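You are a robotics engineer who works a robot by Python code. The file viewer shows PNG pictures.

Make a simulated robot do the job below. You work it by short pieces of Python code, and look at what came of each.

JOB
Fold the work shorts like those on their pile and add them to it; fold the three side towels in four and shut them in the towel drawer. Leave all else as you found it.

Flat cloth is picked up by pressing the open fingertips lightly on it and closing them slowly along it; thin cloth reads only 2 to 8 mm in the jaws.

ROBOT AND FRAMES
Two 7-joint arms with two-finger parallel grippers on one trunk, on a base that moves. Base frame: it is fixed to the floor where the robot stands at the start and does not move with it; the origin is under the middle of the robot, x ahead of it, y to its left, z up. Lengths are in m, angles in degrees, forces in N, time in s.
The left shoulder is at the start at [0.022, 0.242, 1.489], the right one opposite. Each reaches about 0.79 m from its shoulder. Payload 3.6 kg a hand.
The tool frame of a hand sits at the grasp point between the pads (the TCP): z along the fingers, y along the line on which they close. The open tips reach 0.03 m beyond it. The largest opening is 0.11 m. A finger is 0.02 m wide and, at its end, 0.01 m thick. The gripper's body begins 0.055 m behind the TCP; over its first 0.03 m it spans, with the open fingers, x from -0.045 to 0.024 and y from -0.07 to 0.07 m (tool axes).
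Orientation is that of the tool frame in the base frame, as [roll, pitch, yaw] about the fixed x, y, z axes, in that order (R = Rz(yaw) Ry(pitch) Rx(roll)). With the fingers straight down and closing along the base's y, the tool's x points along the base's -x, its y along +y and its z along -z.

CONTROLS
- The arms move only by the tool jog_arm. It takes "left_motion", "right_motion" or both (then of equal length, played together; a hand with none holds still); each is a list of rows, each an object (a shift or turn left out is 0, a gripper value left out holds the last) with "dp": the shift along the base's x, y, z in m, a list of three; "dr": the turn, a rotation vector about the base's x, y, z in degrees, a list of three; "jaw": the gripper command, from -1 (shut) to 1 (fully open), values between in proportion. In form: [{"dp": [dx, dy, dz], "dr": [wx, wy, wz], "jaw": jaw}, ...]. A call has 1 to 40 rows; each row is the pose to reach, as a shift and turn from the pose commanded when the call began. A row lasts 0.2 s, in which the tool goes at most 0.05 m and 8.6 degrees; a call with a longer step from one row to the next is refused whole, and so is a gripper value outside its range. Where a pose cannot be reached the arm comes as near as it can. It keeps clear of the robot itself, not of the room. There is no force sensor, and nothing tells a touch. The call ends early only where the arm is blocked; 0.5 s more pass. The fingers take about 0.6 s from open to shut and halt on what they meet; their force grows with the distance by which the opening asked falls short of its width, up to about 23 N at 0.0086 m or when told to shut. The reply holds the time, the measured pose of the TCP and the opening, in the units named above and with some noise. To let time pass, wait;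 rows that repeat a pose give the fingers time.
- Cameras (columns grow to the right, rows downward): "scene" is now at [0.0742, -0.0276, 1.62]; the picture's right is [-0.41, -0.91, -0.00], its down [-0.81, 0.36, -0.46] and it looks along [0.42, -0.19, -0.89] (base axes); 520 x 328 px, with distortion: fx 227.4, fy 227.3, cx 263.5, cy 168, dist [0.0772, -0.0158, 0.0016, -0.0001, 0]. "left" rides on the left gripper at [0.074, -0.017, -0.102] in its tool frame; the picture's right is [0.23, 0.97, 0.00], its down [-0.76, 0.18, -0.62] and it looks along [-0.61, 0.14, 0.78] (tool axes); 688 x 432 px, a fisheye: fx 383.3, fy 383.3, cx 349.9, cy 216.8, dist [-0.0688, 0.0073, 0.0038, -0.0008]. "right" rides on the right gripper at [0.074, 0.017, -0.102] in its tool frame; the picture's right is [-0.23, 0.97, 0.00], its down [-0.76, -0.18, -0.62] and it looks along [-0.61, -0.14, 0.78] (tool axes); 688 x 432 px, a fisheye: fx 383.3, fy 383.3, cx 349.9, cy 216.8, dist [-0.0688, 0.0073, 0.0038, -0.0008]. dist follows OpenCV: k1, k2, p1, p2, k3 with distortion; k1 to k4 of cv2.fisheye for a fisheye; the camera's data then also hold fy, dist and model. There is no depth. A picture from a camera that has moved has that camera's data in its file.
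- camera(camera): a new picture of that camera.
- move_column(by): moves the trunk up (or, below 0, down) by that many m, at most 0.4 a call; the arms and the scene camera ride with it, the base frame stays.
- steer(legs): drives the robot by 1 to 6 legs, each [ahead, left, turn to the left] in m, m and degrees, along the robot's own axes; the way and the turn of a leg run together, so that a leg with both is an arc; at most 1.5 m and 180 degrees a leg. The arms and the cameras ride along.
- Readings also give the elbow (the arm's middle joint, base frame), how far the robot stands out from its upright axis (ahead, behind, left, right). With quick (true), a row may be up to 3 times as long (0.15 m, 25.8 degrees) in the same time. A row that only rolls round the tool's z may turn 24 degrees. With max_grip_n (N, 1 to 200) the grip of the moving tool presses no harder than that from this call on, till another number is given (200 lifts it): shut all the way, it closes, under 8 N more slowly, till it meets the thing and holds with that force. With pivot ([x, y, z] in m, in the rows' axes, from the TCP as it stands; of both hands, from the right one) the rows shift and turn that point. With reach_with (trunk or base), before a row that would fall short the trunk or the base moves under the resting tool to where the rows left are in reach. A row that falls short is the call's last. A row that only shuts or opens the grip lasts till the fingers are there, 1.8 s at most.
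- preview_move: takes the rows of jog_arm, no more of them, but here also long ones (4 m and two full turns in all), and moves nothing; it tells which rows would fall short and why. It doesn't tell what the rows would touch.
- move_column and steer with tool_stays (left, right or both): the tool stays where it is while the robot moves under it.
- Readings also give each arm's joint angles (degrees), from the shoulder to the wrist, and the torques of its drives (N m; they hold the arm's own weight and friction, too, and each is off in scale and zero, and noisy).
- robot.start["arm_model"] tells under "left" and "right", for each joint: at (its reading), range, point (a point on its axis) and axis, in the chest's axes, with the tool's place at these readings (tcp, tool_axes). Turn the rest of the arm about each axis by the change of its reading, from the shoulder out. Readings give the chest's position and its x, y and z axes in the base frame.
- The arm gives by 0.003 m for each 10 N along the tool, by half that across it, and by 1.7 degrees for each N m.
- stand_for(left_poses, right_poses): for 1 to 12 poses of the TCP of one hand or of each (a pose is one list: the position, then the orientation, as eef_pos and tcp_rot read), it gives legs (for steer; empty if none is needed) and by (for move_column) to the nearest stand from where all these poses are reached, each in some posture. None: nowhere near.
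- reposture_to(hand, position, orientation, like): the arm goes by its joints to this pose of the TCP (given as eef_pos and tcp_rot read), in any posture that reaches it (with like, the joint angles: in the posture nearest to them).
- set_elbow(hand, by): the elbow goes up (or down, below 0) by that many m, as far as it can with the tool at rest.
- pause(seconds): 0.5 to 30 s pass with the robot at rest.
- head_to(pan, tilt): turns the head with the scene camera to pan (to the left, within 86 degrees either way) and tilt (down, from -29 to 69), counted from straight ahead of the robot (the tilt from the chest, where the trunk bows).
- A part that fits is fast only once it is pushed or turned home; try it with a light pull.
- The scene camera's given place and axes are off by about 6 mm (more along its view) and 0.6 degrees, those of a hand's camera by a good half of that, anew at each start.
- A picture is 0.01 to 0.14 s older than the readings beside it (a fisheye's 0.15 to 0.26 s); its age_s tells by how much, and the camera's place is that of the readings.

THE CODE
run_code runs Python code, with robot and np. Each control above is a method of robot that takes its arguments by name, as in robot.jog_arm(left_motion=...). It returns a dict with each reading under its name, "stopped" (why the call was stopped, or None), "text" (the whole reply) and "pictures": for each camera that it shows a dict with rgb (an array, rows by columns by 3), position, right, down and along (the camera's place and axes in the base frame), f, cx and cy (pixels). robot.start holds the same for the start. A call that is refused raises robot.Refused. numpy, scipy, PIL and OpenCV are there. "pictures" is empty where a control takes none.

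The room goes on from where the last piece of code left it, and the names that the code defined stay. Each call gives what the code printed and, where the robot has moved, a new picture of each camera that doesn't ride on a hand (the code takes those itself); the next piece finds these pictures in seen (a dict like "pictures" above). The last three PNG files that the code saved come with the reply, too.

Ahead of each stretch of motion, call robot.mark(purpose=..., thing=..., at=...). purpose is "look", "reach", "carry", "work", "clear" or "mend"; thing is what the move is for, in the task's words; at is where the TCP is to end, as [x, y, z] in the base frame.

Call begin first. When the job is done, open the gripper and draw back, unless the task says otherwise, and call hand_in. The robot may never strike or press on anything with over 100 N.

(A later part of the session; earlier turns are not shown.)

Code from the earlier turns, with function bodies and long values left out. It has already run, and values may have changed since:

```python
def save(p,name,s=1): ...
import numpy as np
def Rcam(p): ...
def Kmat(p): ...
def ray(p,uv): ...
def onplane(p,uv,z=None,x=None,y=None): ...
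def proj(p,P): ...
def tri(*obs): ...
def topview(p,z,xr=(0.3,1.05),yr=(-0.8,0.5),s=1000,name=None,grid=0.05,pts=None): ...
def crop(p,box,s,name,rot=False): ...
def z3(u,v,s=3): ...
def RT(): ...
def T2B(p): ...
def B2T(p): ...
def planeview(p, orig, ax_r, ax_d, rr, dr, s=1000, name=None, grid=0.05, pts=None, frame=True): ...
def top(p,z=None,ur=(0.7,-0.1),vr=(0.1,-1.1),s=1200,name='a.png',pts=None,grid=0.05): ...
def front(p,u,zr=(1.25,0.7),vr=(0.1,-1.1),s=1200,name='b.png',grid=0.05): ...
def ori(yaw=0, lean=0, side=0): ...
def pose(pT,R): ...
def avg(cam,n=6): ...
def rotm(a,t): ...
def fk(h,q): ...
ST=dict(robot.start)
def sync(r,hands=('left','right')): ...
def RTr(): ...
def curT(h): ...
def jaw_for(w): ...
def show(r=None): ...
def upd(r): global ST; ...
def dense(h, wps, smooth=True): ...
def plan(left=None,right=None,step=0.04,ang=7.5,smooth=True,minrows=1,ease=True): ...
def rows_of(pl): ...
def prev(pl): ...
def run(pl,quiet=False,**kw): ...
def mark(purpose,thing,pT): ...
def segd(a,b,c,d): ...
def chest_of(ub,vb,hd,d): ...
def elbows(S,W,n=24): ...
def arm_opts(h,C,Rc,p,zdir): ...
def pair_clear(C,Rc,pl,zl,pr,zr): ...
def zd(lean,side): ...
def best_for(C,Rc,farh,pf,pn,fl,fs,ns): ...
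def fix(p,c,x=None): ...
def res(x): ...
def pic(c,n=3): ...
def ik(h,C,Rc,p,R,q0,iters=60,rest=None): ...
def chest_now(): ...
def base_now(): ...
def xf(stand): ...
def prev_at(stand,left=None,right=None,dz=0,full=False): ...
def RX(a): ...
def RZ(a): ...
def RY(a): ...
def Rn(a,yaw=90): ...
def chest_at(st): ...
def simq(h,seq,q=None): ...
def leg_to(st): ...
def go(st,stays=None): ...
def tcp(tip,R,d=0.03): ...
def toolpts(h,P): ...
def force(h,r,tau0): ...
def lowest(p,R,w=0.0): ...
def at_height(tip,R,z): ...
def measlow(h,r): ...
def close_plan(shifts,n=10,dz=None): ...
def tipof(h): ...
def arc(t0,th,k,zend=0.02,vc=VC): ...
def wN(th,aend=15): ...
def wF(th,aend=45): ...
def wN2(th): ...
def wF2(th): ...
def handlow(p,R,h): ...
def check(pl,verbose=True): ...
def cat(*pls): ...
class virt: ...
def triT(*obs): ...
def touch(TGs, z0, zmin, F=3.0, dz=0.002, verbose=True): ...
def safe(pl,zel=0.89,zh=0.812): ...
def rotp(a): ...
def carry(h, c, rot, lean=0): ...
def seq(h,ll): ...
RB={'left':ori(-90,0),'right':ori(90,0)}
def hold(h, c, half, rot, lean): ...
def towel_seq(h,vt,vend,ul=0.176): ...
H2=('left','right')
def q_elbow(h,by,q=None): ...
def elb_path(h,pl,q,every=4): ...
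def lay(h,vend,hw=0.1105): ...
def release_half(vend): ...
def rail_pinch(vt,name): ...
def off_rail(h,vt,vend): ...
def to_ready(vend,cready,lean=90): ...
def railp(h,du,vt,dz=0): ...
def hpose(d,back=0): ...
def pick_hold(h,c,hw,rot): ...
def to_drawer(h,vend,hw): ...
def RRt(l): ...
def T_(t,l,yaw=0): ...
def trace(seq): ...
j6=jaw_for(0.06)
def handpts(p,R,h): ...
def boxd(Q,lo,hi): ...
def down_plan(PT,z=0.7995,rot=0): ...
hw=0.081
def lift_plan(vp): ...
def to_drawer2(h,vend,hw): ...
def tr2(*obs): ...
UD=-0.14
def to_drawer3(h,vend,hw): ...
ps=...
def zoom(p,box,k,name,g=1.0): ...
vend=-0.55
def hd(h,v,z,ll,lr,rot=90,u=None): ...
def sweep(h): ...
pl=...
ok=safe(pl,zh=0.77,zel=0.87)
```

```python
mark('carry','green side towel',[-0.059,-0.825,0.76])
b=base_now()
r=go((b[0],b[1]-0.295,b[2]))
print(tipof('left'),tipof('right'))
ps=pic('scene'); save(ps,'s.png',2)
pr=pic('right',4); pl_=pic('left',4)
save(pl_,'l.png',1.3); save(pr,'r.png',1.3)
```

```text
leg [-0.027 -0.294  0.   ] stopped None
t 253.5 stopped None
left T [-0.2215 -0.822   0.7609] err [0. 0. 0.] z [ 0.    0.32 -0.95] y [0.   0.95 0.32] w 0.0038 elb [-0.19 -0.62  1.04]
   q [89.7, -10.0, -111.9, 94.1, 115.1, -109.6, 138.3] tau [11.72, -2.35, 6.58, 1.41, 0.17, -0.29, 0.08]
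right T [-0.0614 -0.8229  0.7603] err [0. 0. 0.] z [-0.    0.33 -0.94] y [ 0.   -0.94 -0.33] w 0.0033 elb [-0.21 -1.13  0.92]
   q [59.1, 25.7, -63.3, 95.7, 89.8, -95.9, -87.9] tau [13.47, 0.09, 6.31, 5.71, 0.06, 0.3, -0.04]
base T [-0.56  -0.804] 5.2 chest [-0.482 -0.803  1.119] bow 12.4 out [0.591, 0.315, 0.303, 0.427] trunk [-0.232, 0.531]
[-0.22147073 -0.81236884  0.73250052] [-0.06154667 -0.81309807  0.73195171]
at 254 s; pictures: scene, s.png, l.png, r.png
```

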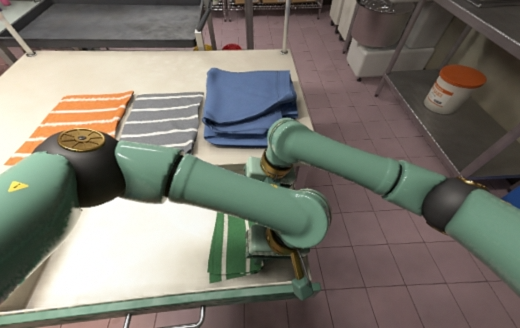

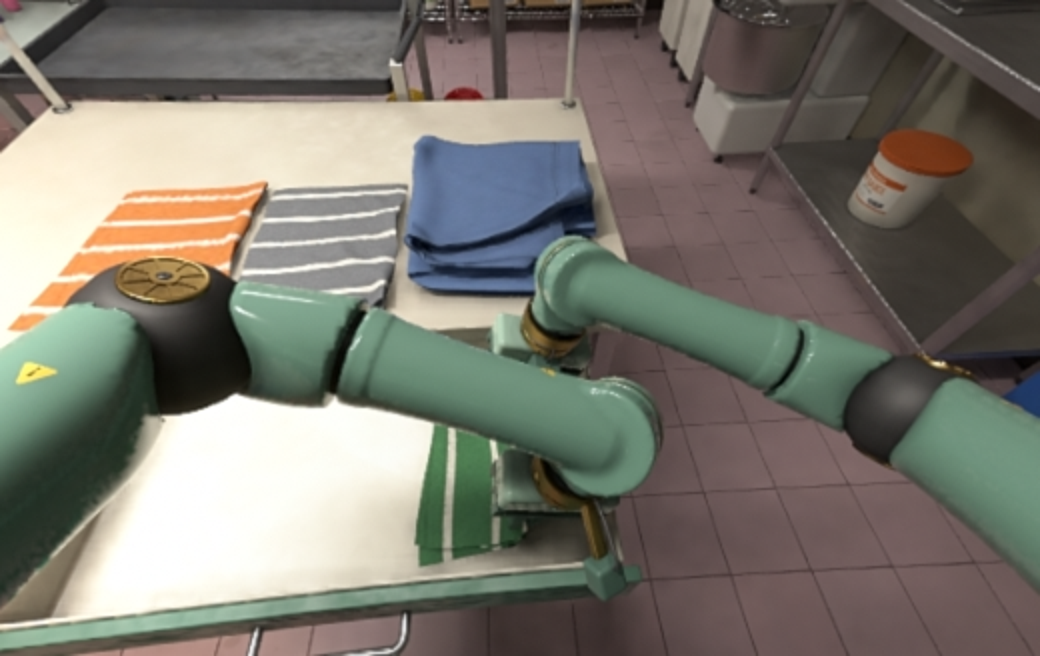

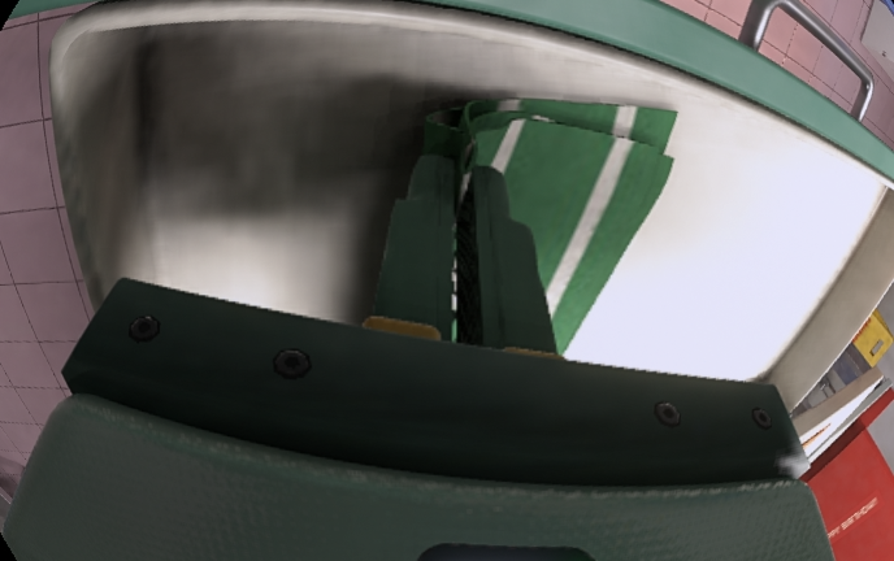

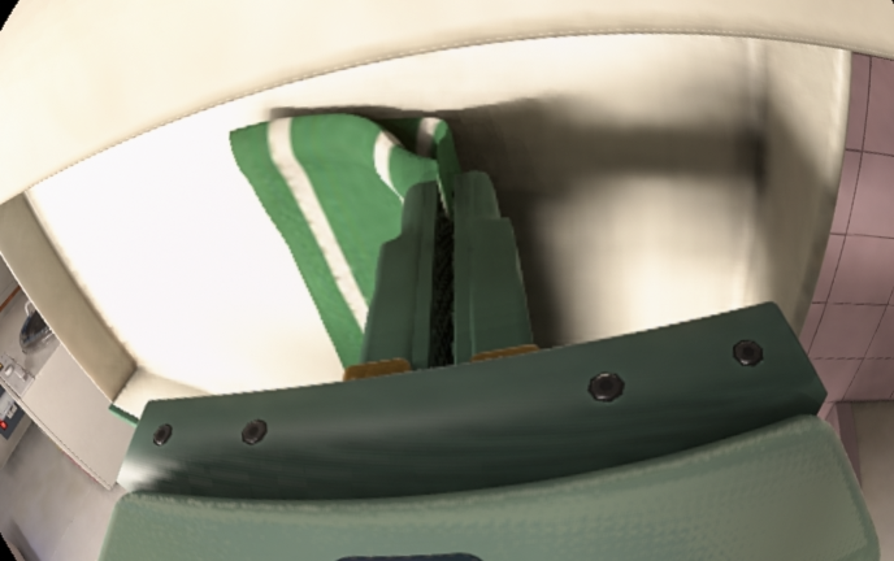

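```python
j35=jaw_for(0.032)
def setdown(vend):
    p1=plan(**{h:[hd(h,vend,0.718,19,19)] for h in H2},step=0.012,ease=False)
    with virt(p1): p2=plan(**{h:[hd(h,vend-0.004,0.718,19,19)[:2]+(j35,)] for h in H2},minrows=3,ease=False)
    pp=cat(p1,p2)
    with virt(pp): p3=plan(**{h:[hd(h,vend-0.026,0.719,15,15)[:2]+(j35,)] for h in H2},step=0.011,ease=False)
    return p1,cat(p2,p3)
p1,p2=setdown(-0.825)
pl=cat(p1,p2)
if safe(pl,zh=0.77,zel=0.87):
    mark('carry','green side towel',p1['right'][-1][0]); r=run(p1,quiet=True)
    mark('clear','green side towel',p2['right'][-1][0]); r=run(p2)
    pr=pic('right',4); pl_=pic('left',4)
    zoom(pr,(120,50,440,250),3,'r.png',0.6)
    zoom(pl_,(280,40,600,240),3,'l.png',0.6)
```

```text
rows 7 | every row is in reach
left lowest elbow [-0.195 -0.633  1.02 ] end [-0.2  -0.63  1.02] lowest hand part [-0.176 -0.919  0.776] q end [  86.  -14. -110.   88.  111. -107.  135.]
right lowest elbow [-0.217 -1.139  0.919] end [-0.22 -1.15  0.93] lowest hand part [-0.104 -0.919  0.776] q end [ 58.  29. -64.  96.  90. -98. -89.]
t 255.8 stopped None
left T [-0.2206 -0.8579  0.7466] err [ 0.4  0.9 -1.4] z [-0.01  0.26 -0.97] y [0.   0.97 0.26] w 0.0316 elb [-0.2  -0.64  1.02]
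   q [86.0, -13.9, -110.7, 87.3, 111.3, -106.9, 134.7] tau [11.79, -2.51, 6.9, 2.02, -0.02, -0.08, 0.08]
right T [-0.0582 -0.8586  0.7496] err [0.8 0.2 1.6] z [-0.    0.26 -0.97] y [ 0.01 -0.97 -0.26] w 0.0322 elb [-0.21 -1.15  0.93]
   q [58.7, 29.3, -64.1, 96.4, 90.1, -97.6, -88.8] tau [13.6, 0.26, 6.23, 5.06, 0.17, 0.16, 0.02]
base T [-0.56  -0.804] 5.2 chest [-0.48  -0.801  1.118] bow 12.5 out [0.591, 0.315, 0.306, 0.446] trunk [-0.232, 0.531]
at 256 s; pictures: scene, r.png, l.png
```

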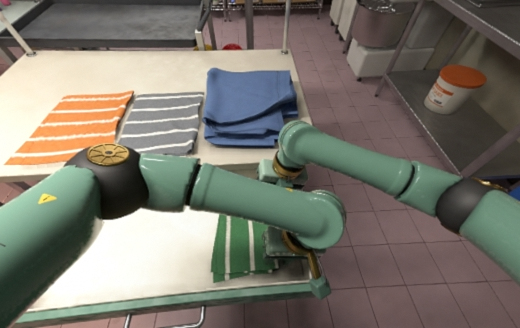

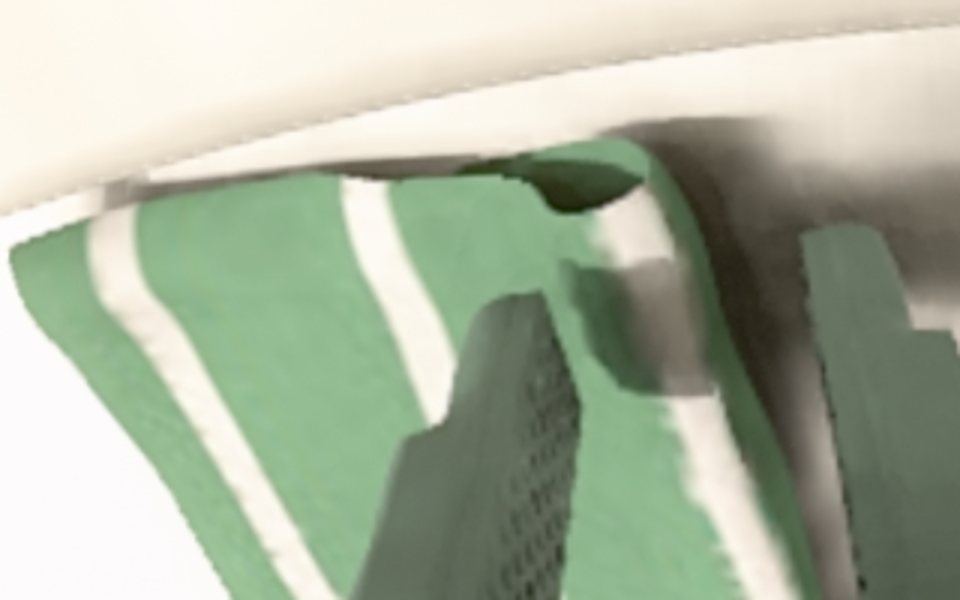

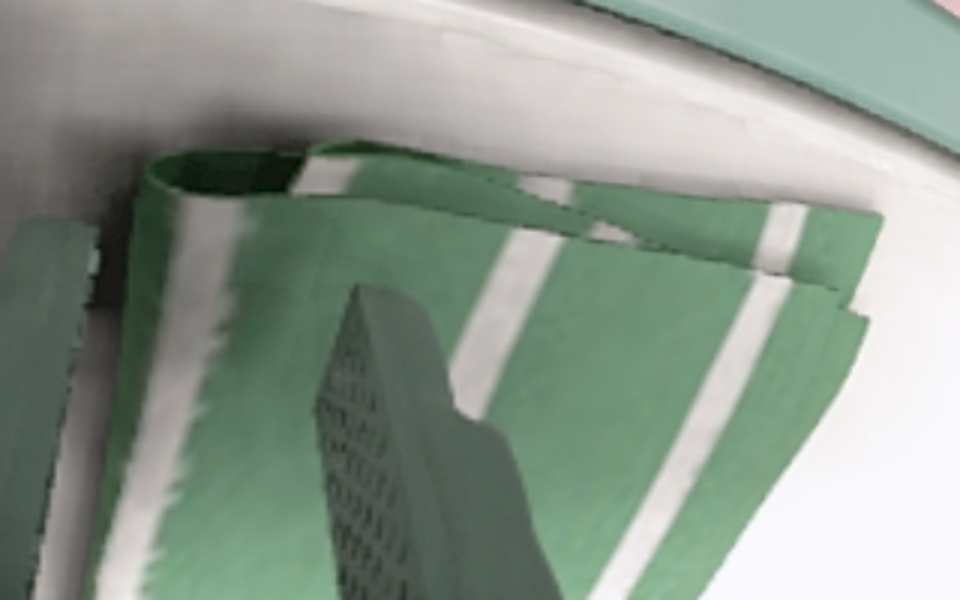

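```python
def rise_plan(cend,rot_end,hw2=0.085):
    v0=tipof('right')[1]
    return plan(**{h:[hold(h,[UD,v0+0.005,0.82],hw,90,8 if h=='left' else 20)+(j35,),hold(h,[UD+0.05,v0+0.04+0.2*(cend[1]-v0-0.1),0.915],hw,58,2 if h=='left' else 14)+(jaw_for(0.045),),hold(h,cend,hw2,rot_end,0)+(j6,)] for h in H2},step=[0.035,0.04,0.04],ang=7.5)
stO=(-0.475,-0.335,0)
f=xf(stO); c,_=f([0.12,-0.335,0.93],RB['left']); print(c)
pl=rise_plan(c,base_now()[2])
ok=safe(pl,zh=0.77,zel=0.87)
print('pile',min(boxd(handpts(p,R,h),[0.07,-0.97,0.8],[0.36,-0.68,0.89]) for h in H2 for p,R,j in pl[h]))
print(prev_at(stO,[hold('left',[0.172,-0.337,0.7995],hw,0,0)],[hold('right',[0.172,-0.337,0.7995],hw,0,0)]))
print(prev_at((-0.485,-0.335,0),[hold('left',[0.172,-0.337,0.7995],hw,0,0)],[hold('right',[0.172,-0.337,0.7995],hw,0,0)]))
print(prev_at((-0.495,-0.335,0),[hold('left',[0.172,-0.337,0.7995],hw,0,0)],[hold('right',[0.172,-0.337,0.7995],hw,0,0)]))
if ok:
    mark('clear','green side towel',pl['right'][-1][0]); r=run(pl)
    ps=pic('scene'); pr=pic('right',4); pl_=pic('left',4)
    top(ps,z=0.71,ur=(0.03,-0.32),vr=(-0.6,-0.95),s=2000,name='t.png')
    save(pl_,'l.png',1.3); save(pr,'r.png',1.3)
```

```text
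[ 0.03255817 -0.74960849  0.93      ]
rows 16 | every row is in reach
left lowest elbow [-0.189 -0.629  1.032] end [-0.18 -0.49  1.06] lowest hand part [-0.176 -0.94   0.802] q end [  89.   13.  -60.   72.  125. -144.   18.]
right lowest elbow [-0.211 -1.155  0.933] end [-0.13 -1.07  1.12] lowest hand part [-0.104 -0.94   0.798] q end [ 103.   16.  -83.   71.  128. -119.    6.]
pile 0.03399999999999998
every row is in reach
every row is in reach
every row is in reach
t 260.0 stopped None
left T [ 0.0256 -0.6641  0.9593] err [ 0.7  0.9 -0.7] z [ 0.  0. -1.] y [1.   0.09 0.  ] w 0.0597 elb [-0.19 -0.49  1.06]
   q [89.3, 13.0, -60.2, 71.9, 124.2, -143.0, 17.8] tau [18.0, 0.0, 5.92, 3.08, 0.05, -0.04, 0.09]
right T [ 0.0418 -0.8326  0.9592] err [ 1.5  1.6 -0.8] z [ 0. -0. -1.] y [-1.   -0.09  0.  ] w 0.0593 elb [-0.13 -1.07  1.12]
   q [103.3, 15.3, -84.4, 70.0, 128.6, -118.1, 4.5] tau [17.86, 0.24, 6.66, 0.55, -0.02, -0.04, 0.02]
base T [-0.56  -0.804] 5.2 chest [-0.48  -0.801  1.119] bow 12.4 out [0.651, 0.315, 0.365, 0.365] trunk [-0.232, 0.531]
at 260 s; pictures: scene, t.png, l.png, r.png
```

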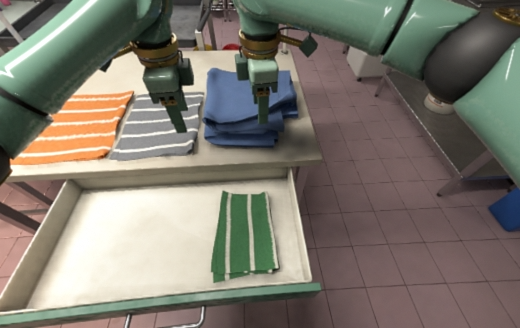

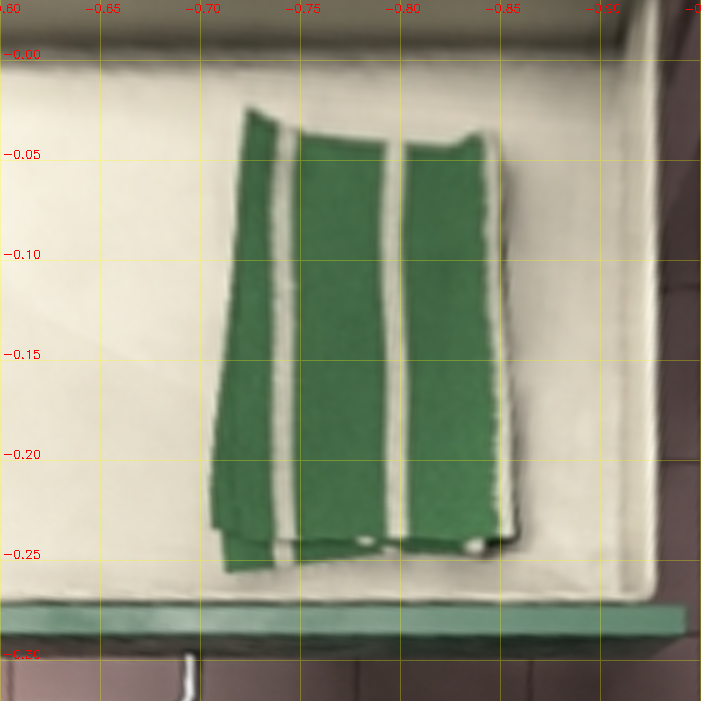

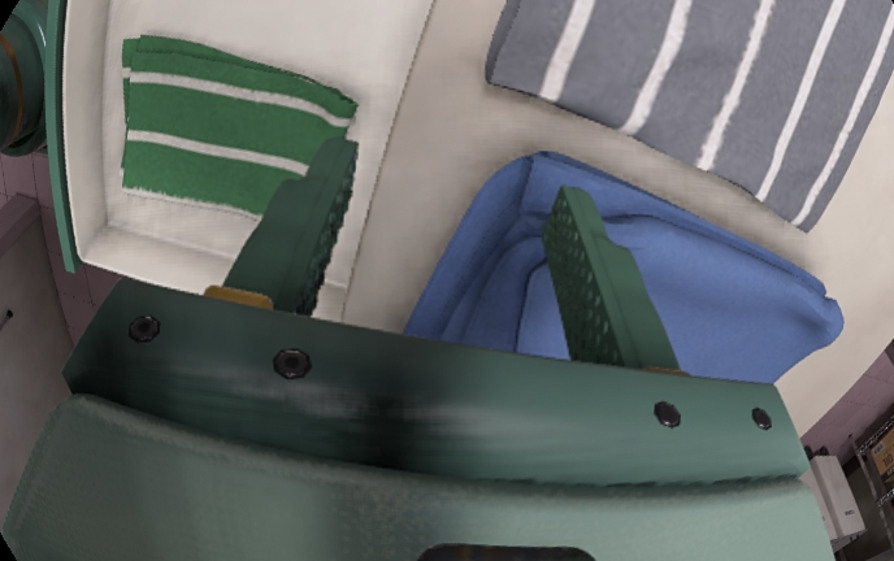

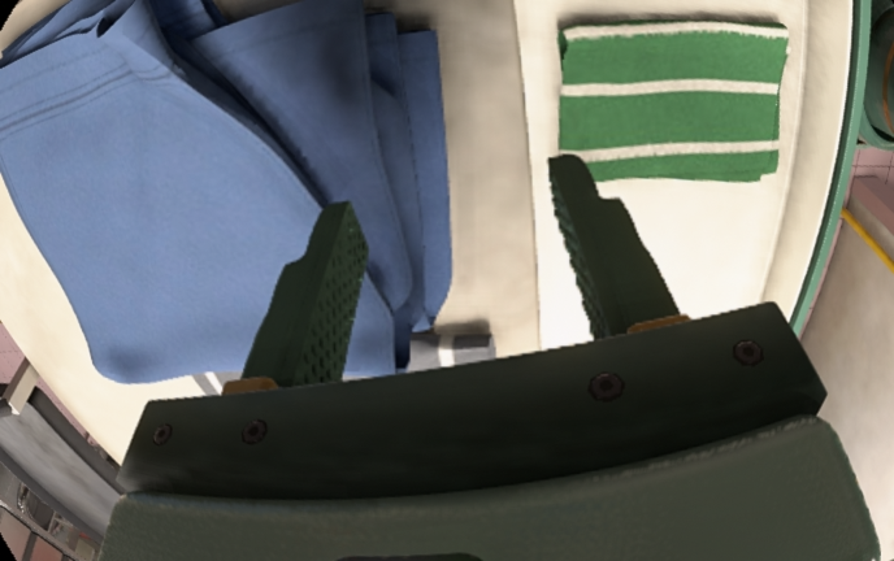

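```python
ps=pic('scene',8); pr=pic('right',6)
zoom(ps,(185,50,325,170),7,'s.png',0.7)
zoom(pr,(0,0,380,310),3,'r.png',0.7)
top(ps,z=0.85,ur=(0.42,0.0),vr=(-0.6,-1.02),s=2000,name='t.png')
```

```text
at 260 s; pictures: s.png, r.png, t.png
```

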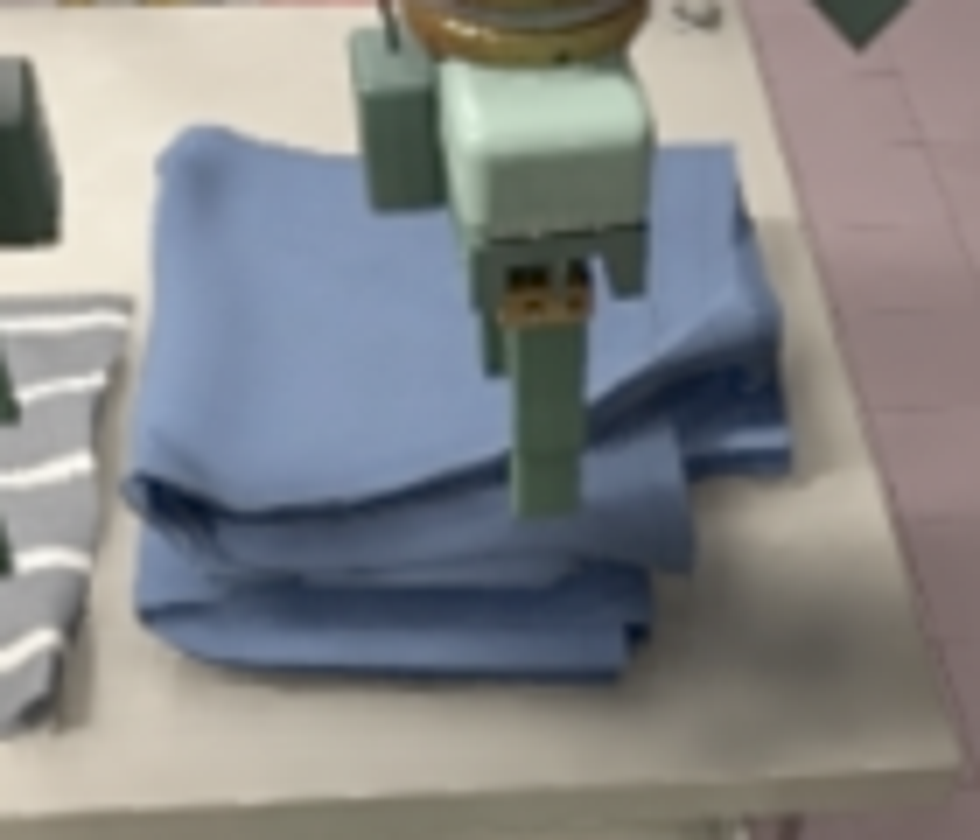

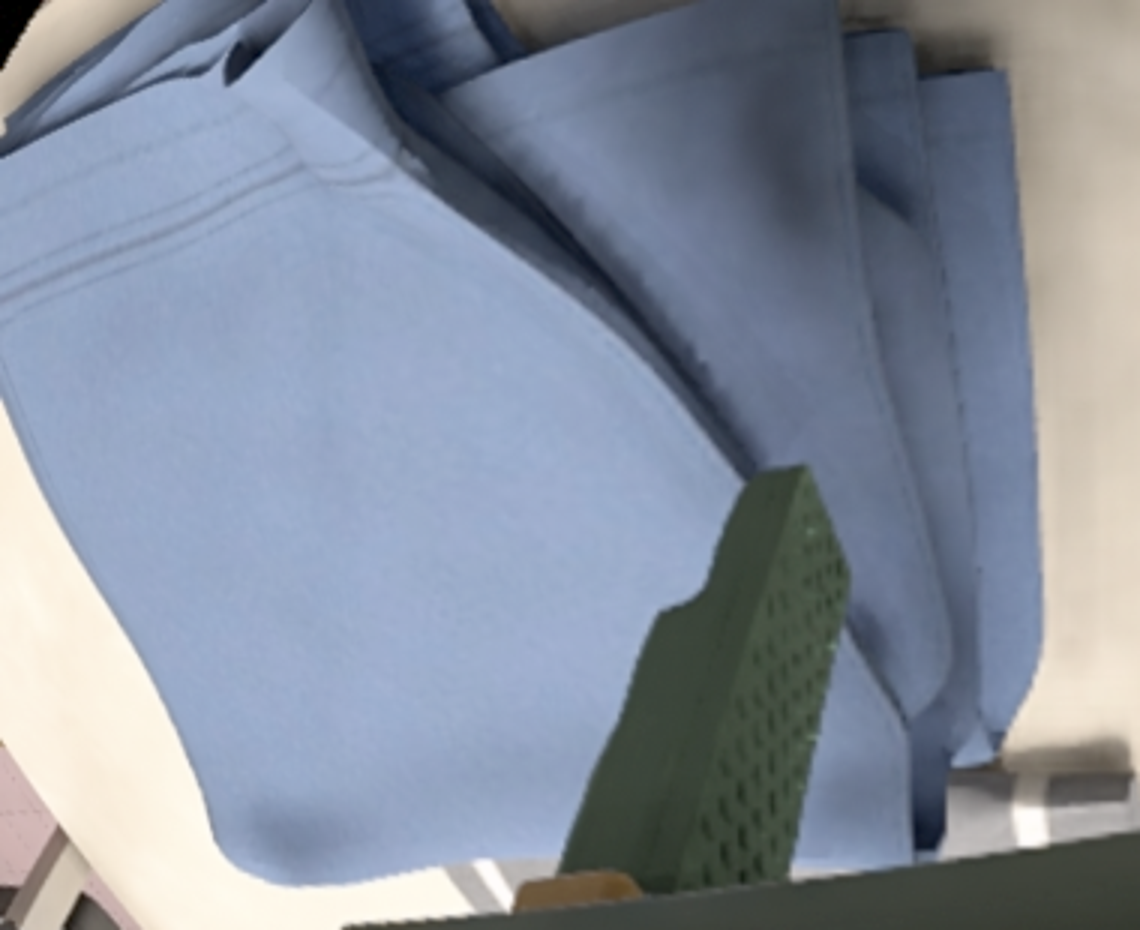

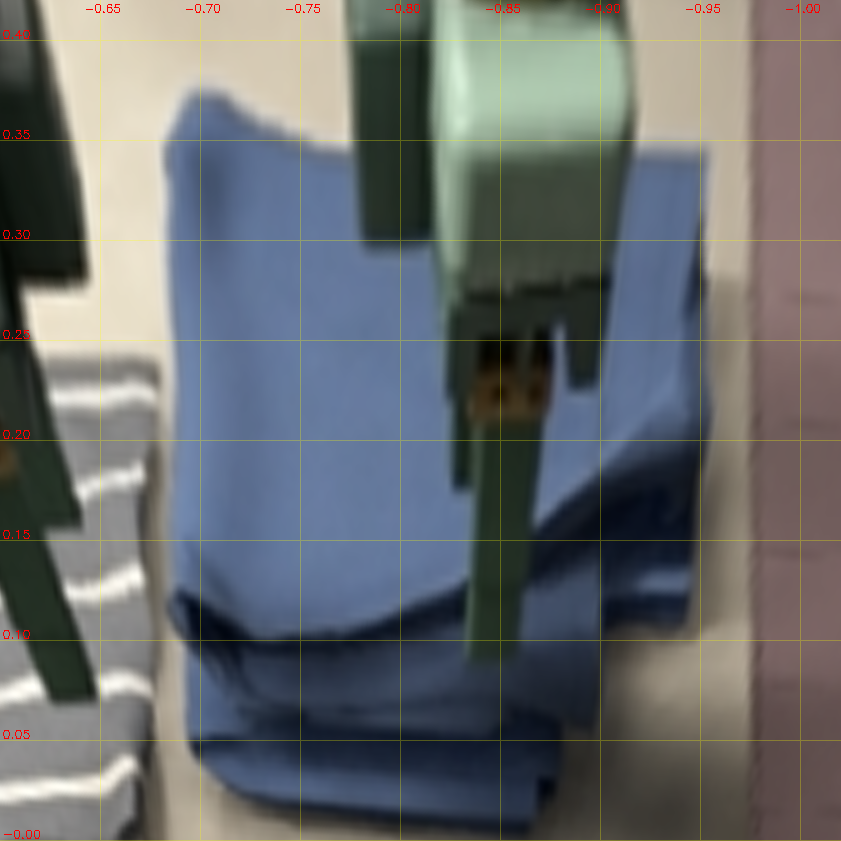

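```python
mark('reach','grey side towel',[0.10,-0.64,0.96])
r=go((-0.495,-0.555,0))
pr=pic('right'); pl_=pic('left'); ps=pic('scene')
top(pl_,z=0.803,ur=(0.36,-0.03),vr=(-0.39,-0.74),s=1800,name='l.png')
top(pr,z=0.805,ur=(0.36,-0.03),vr=(-0.39,-0.74),s=1800,name='r.png')
```

```text
leg [ 0.076  0.245 -5.2  ] stopped None
t 262.2 stopped None
left T [ 0.0989 -0.4679  0.9586] err [0. 0. 0.] z [ 0.  0. -1.] y [1.   0.01 0.  ] w 0.0597 elb [-0.1  -0.27  1.06]
   q [89.3, 13.0, -60.2, 71.9, 124.2, -143.0, 17.8] tau [17.9, -0.54, 6.21, 2.91, 0.01, -0.04, 0.05]
right T [ 0.1004 -0.6372  0.9597] err [0. 0. 0.] z [-0. -0. -1.] y [-1.   -0.01  0.  ] w 0.0593 elb [-0.09 -0.85  1.12]
   q [103.3, 15.3, -84.4, 70.0, 128.6, -118.1, 4.5] tau [18.01, 0.05, 6.72, 0.18, 0.01, -0.06, 0.06]
base T [-0.493 -0.563] 0.4 chest [-0.416 -0.559  1.118] bow 12.4 out [0.652, 0.314, 0.365, 0.364] trunk [-0.232, 0.531]
at 262 s; pictures: scene, l.png, r.png
```

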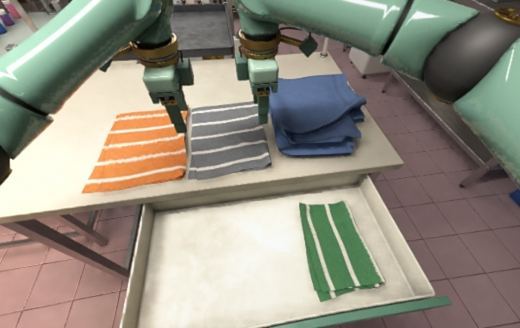

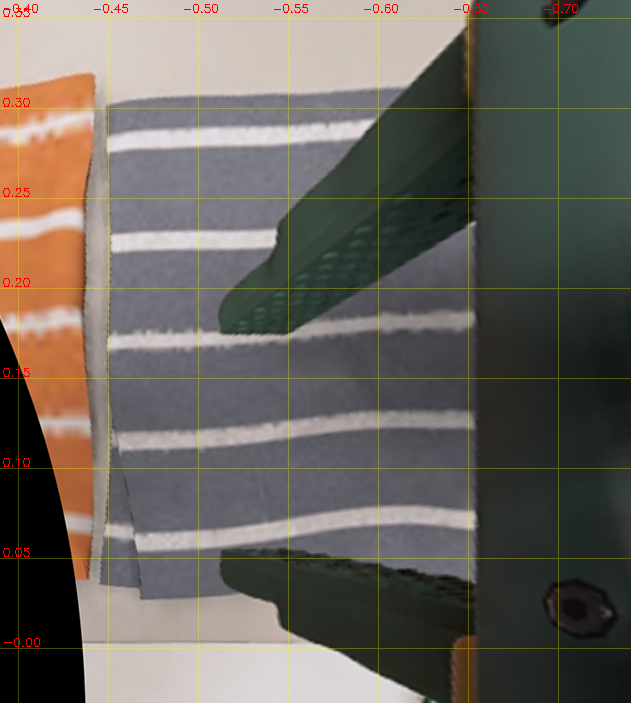

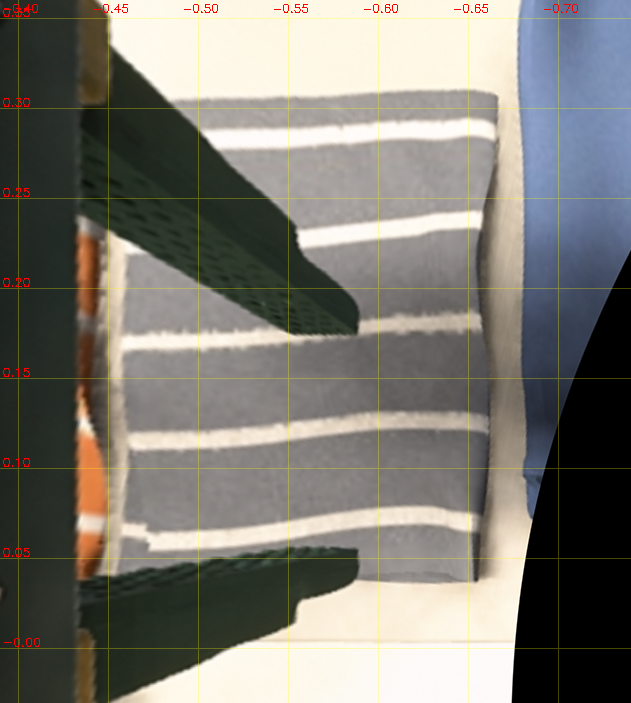

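```python
PT={'left':np.array([0.172,-0.473,0.8]),'right':np.array([0.176,-0.637,0.8])}
def down_plan(PT,z=0.7995):
    R=RB
    mid={h:(curT(h)[0]*0.35+at_height(PT[h],R[h],0.835)*0.65+[0,0,0.018]) for h in H2}
    p1=plan(**{h:[(mid[h],R[h],j6),(at_height(PT[h],R[h],0.835),R[h],j6),(at_height(PT[h],R[h],0.808),R[h],j6)] for h in H2},step=[0.04,0.035,0.02],ease=True)
    with virt(p1): p2=plan(**{h:[(at_height(PT[h],R[h],z),R[h],j6)] for h in H2},minrows=2,ease=False)
    return cat(p1,p2)
pl=down_plan(PT)
if safe(pl):
    mark('reach','grey side towel',pl['right'][-1][0])
    TAU={h:np.array(ST[h+'_joint torques']) for h in H2}
    r=run(pl)
    for h in H2: print(h,measlow(h,r),force(h,r,TAU[h]).round(1))
    save(pic('left'),'l.png',1.3); save(pic('right'),'r.png',1.3)
```

```text
rows 8 | every row is in reach
left lowest elbow [-0.098 -0.37   1.04 ] end [-0.1  -0.37  1.04] lowest hand part [ 0.102 -0.518  0.885] q end [  85.   -6.  -52.   25.   82. -109.  -30.]
right lowest elbow [-0.095 -0.73   1.062] end [-0.1  -0.73  1.06] lowest hand part [ 0.246 -0.592  0.885] q end [  92.   -8.  -81.   17.  108. -100.  -35.]
t 264.0 stopped None
left T [ 0.1725 -0.4717  0.8328] err [0.5 1.3 3.3] z [-0. -0. -1.] y [ 1.  0. -0.] w 0.0597 elb [-0.1  -0.37  1.04]
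   q [86.1, -6.0, -53.5, 23.9, 83.8, -108.3, -30.7] tau [15.24, -1.19, 1.91, 3.69, 0.14, 0.03, 0.09]
right T [ 0.1761 -0.6377  0.8322] err [ 0.1 -0.7  2.7] z [ 0.  0. -1.] y [-1. -0. -0.] w 0.0594 elb [-0.1  -0.72  1.07]
   q [92.1, -9.8, -80.3, 12.4, 107.0, -99.2, -37.1] tau [17.43, -1.15, 1.54, 1.34, 0.0, 0.1, 0.05]
base T [-0.493 -0.563] 0.4 chest [-0.418 -0.56   1.12 ] bow 12.4 out [0.729, 0.314, 0.301, 0.303] trunk [-0.232, 0.531]
left 0.8027686754958132 [-2.2  1.4  6.1]
right 0.8021722575589446 [-1.8 -0.7  2.6]
at 264 s; pictures: scene, l.png, r.png
```

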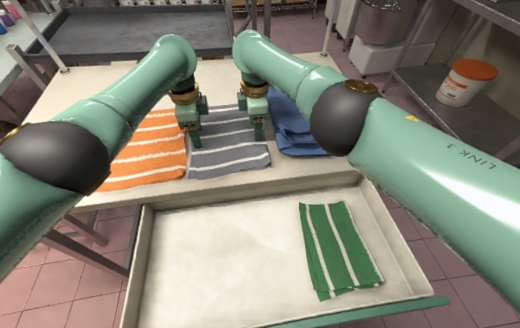

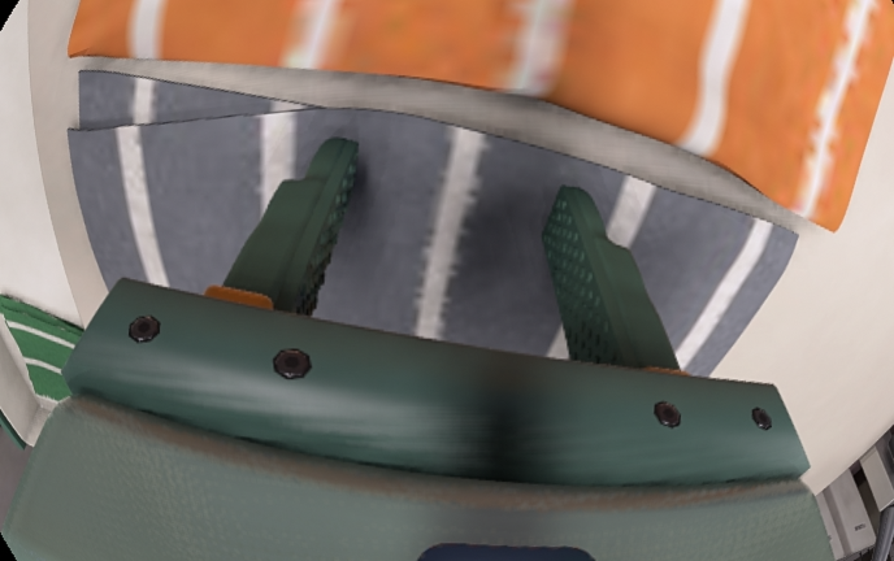

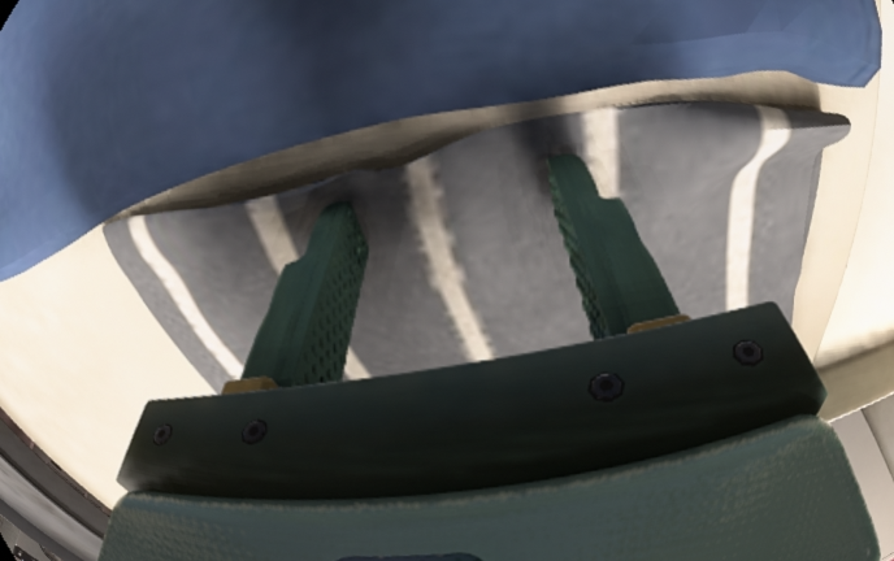

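```python
mark('work','grey side towel',curT('right')[0])
r=run(close_plan({'left':[0,0,0],'right':[0,0,0]},n=10))
for h in H2: print(h,measlow(h,r),force(h,r,TAU[h]).round(1))
save(pic('left'),'l.png',1.3); save(pic('right'),'r.png',1.3)
```

```text
t 273.1 stopped None
left T [ 0.1722 -0.4731  0.8324] err [ 0.2 -0.1  2.9] z [-0. -0. -1.] y [ 1.  0. -0.] w 0.0118 elb [-0.1  -0.37  1.05]
   q [86.1, -5.6, -54.4, 24.7, 84.7, -108.4, -30.2] tau [15.9, -0.49, 2.01, 3.08, -0.16, -0.25, 0.05]
right T [ 0.1764 -0.6375  0.8323] err [ 0.4 -0.5  2.8] z [-0.  0. -1.] y [-1. -0.  0.] w 0.006 elb [-0.1  -0.72  1.07]
   q [91.7, -9.7, -75.7, 12.8, 103.0, -100.1, -36.9] tau [17.36, -0.39, 0.9, 1.57, -0.17, -0.09, 0.02]
base T [-0.493 -0.563] 0.4 chest [-0.417 -0.56   1.12 ] bow 12.4 out [0.729, 0.314, 0.301, 0.303] trunk [-0.232, 0.531]
left 0.8023825924089424 [-1.  -0.2  4.5]
right 0.802251359406575 [-2.5  0.   3. ]
at 273 s; pictures: scene, l.png, r.png
```

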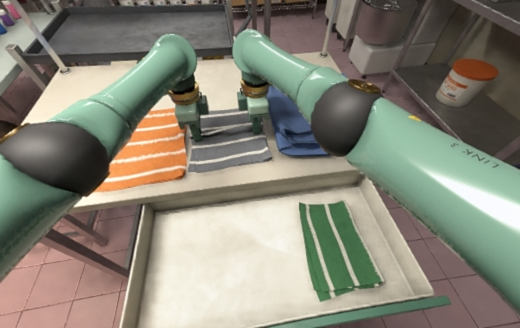

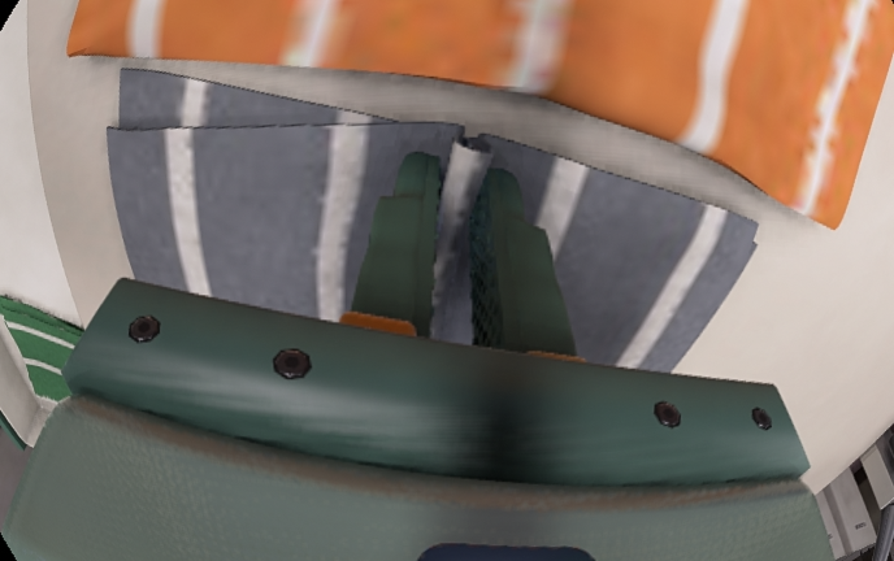

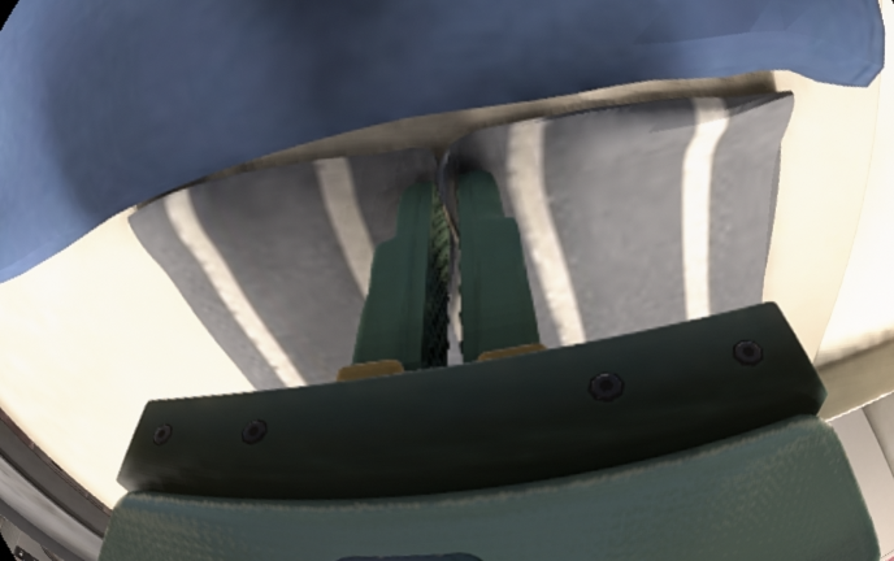

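```python
mark('carry','grey side towel',curT('right')[0]+[-0.005,0,0.045])
def lift1():
    return {h:[(curT(h)[0]+[du,0,dz],curT(h)[1],-1.0) for du,dz in((0,0.003),(0,0.006),(0,0.014),(-0.002,0.028),(-0.005,0.045))] for h in H2}
r=run(lift1())
save(pic('left'),'l.png',1.3); save(pic('right'),'r.png',1.3)
```

```text
t 275.4 stopped None
left T [ 0.1671 -0.4733  0.874 ] err [ 0.1 -0.3 -0.5] z [-0. -0. -1.] y [ 1. -0. -0.] w 0.0117 elb [-0.1  -0.35  1.05]
   q [86.2, -1.7, -51.9, 36.5, 90.6, -120.7, -19.1] tau [19.03, -0.94, 3.44, 4.31, -0.02, -0.05, 0.03]
right T [ 0.1715 -0.6376  0.8743] err [ 0.5 -0.6 -0.2] z [-0.  0. -1.] y [-1. -0.  0.] w 0.0032 elb [-0.09 -0.77  1.08]
   q [94.2, -0.4, -78.7, 33.0, 110.8, -108.3, -22.7] tau [19.67, -0.75, 3.51, 1.72, -0.03, -0.03, 0.04]
base T [-0.493 -0.563] 0.4 chest [-0.417 -0.56   1.119] bow 12.4 out [0.721, 0.314, 0.306, 0.298] trunk [-0.232, 0.531]
at 275 s; pictures: scene, l.png, r.png
```

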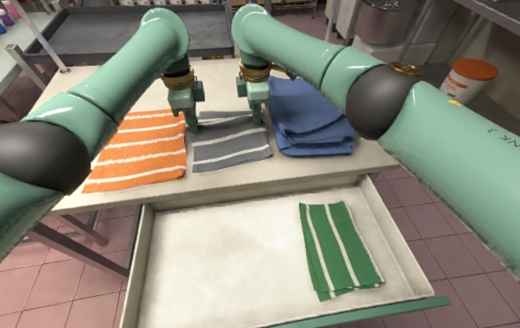

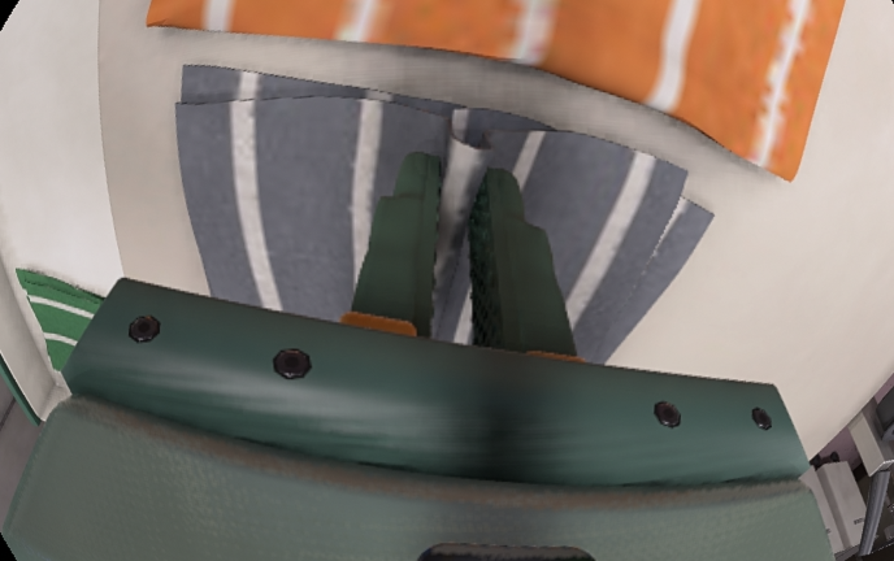

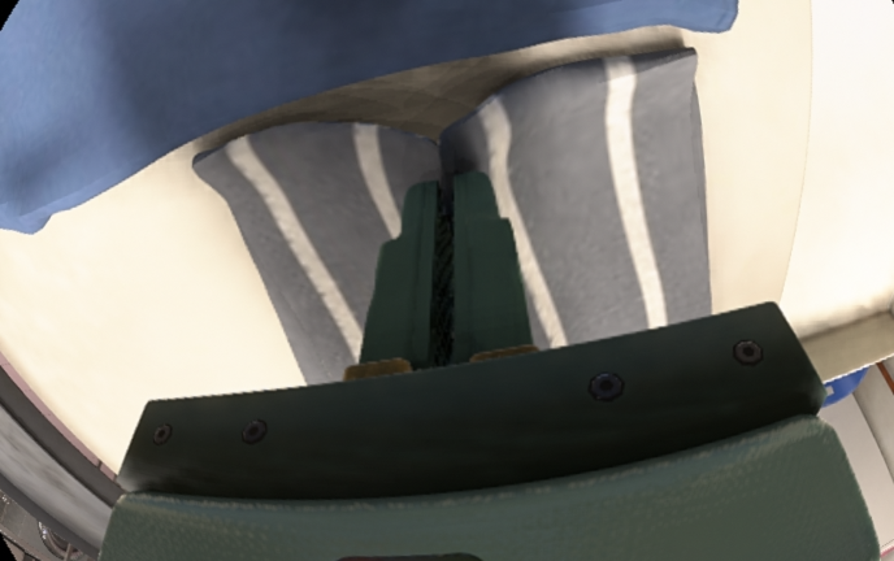

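```python
pl_=pic('left',8); ps=pic('scene',8)
zoom(pl_,(250,40,470,200),5,'l.png',0.7)
zoom(ps,(170,90,290,190),8,'s.png',0.8)
top(pl_,z=0.802,ur=(0.33,0.0),vr=(-0.42,-0.62),s=2400,name='t.png')
```

```text
at 275 s; pictures: l.png, s.png, t.png
```

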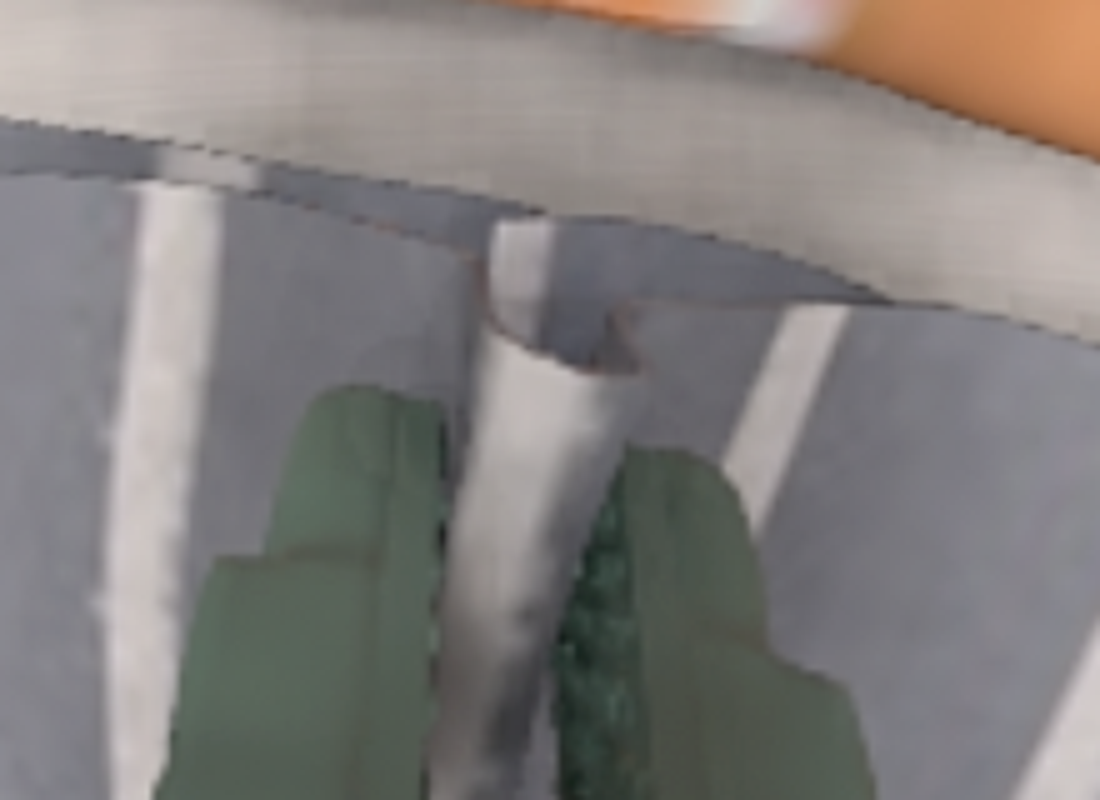

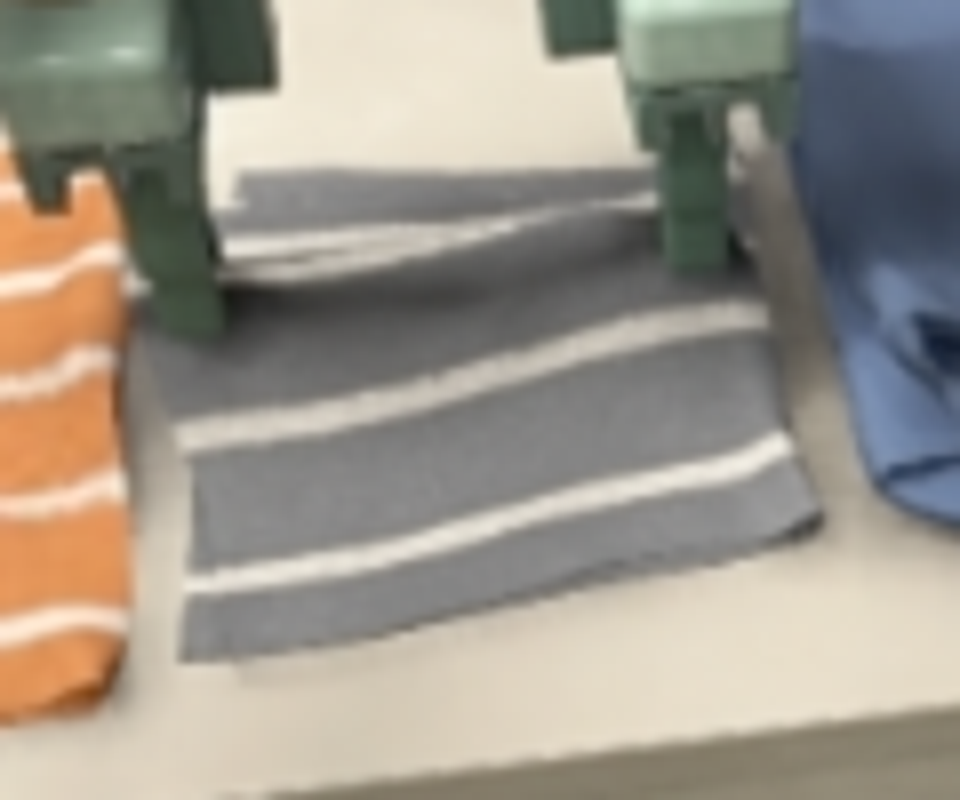

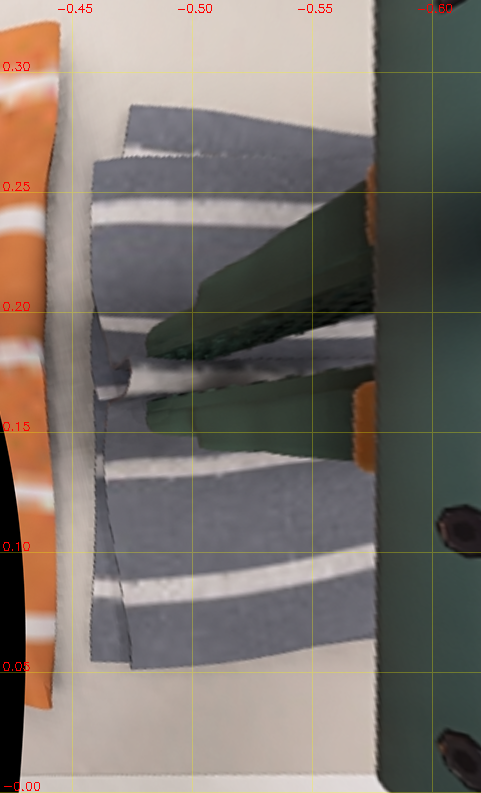

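```python
pL,RL=curT('left'); j45=jaw_for(0.044)
mark('mend','grey side towel',[0.163,-0.475,0.85])
rows=[(pL+[0,0,-0.004],RL,jaw_for(0.022)),(pL+[-0.001,0,-0.008],RL,jaw_for(0.036)),(pL+[-0.002,-0.001,-0.013],RL,j45),(pL+[-0.003,-0.002,-0.02],RL,j45),(pL+[-0.004,-0.002,-0.026],RL,j45)]
r=run({'left':rows})
pl_=pic('left',8); ps=pic('scene',8)
zoom(pl_,(230,30,490,220),4,'l.png',0.7)
zoom(ps,(170,90,290,190),8,'s.png',0.8)
top(pl_,z=0.802,ur=(0.33,0.0),vr=(-0.42,-0.62),s=2400,name='t.png')
```

```text
t 276.8 stopped None
left T [ 0.1628 -0.4743  0.8479] err [-0.2  0.7 -0.6] z [-0. -0. -1.] y [ 1. -0. -0.] w 0.0437 elb [-0.1  -0.35  1.03]
   q [83.6, -1.6, -52.6, 36.9, 88.1, -117.3, -20.7] tau [18.57, -0.93, 3.44, 4.79, -0.01, 0.03, 0.02]
right T [ 0.1715 -0.6375  0.8743] err [ 0.5 -0.5 -0.2] z [-0.  0. -1.] y [-1. -0.  0.] w 0.0032 elb [-0.09 -0.77  1.08]
   q [94.2, -0.4, -78.7, 32.9, 110.8, -108.3, -22.7] tau [19.67, -0.52, 3.73, 1.77, -0.07, -0.03, 0.07]
base T [-0.493 -0.563] 0.4 chest [-0.417 -0.56   1.119] bow 12.4 out [0.721, 0.314, 0.306, 0.298] trunk [-0.232, 0.531]
at 277 s; pictures: scene, l.png, s.png, t.png
```

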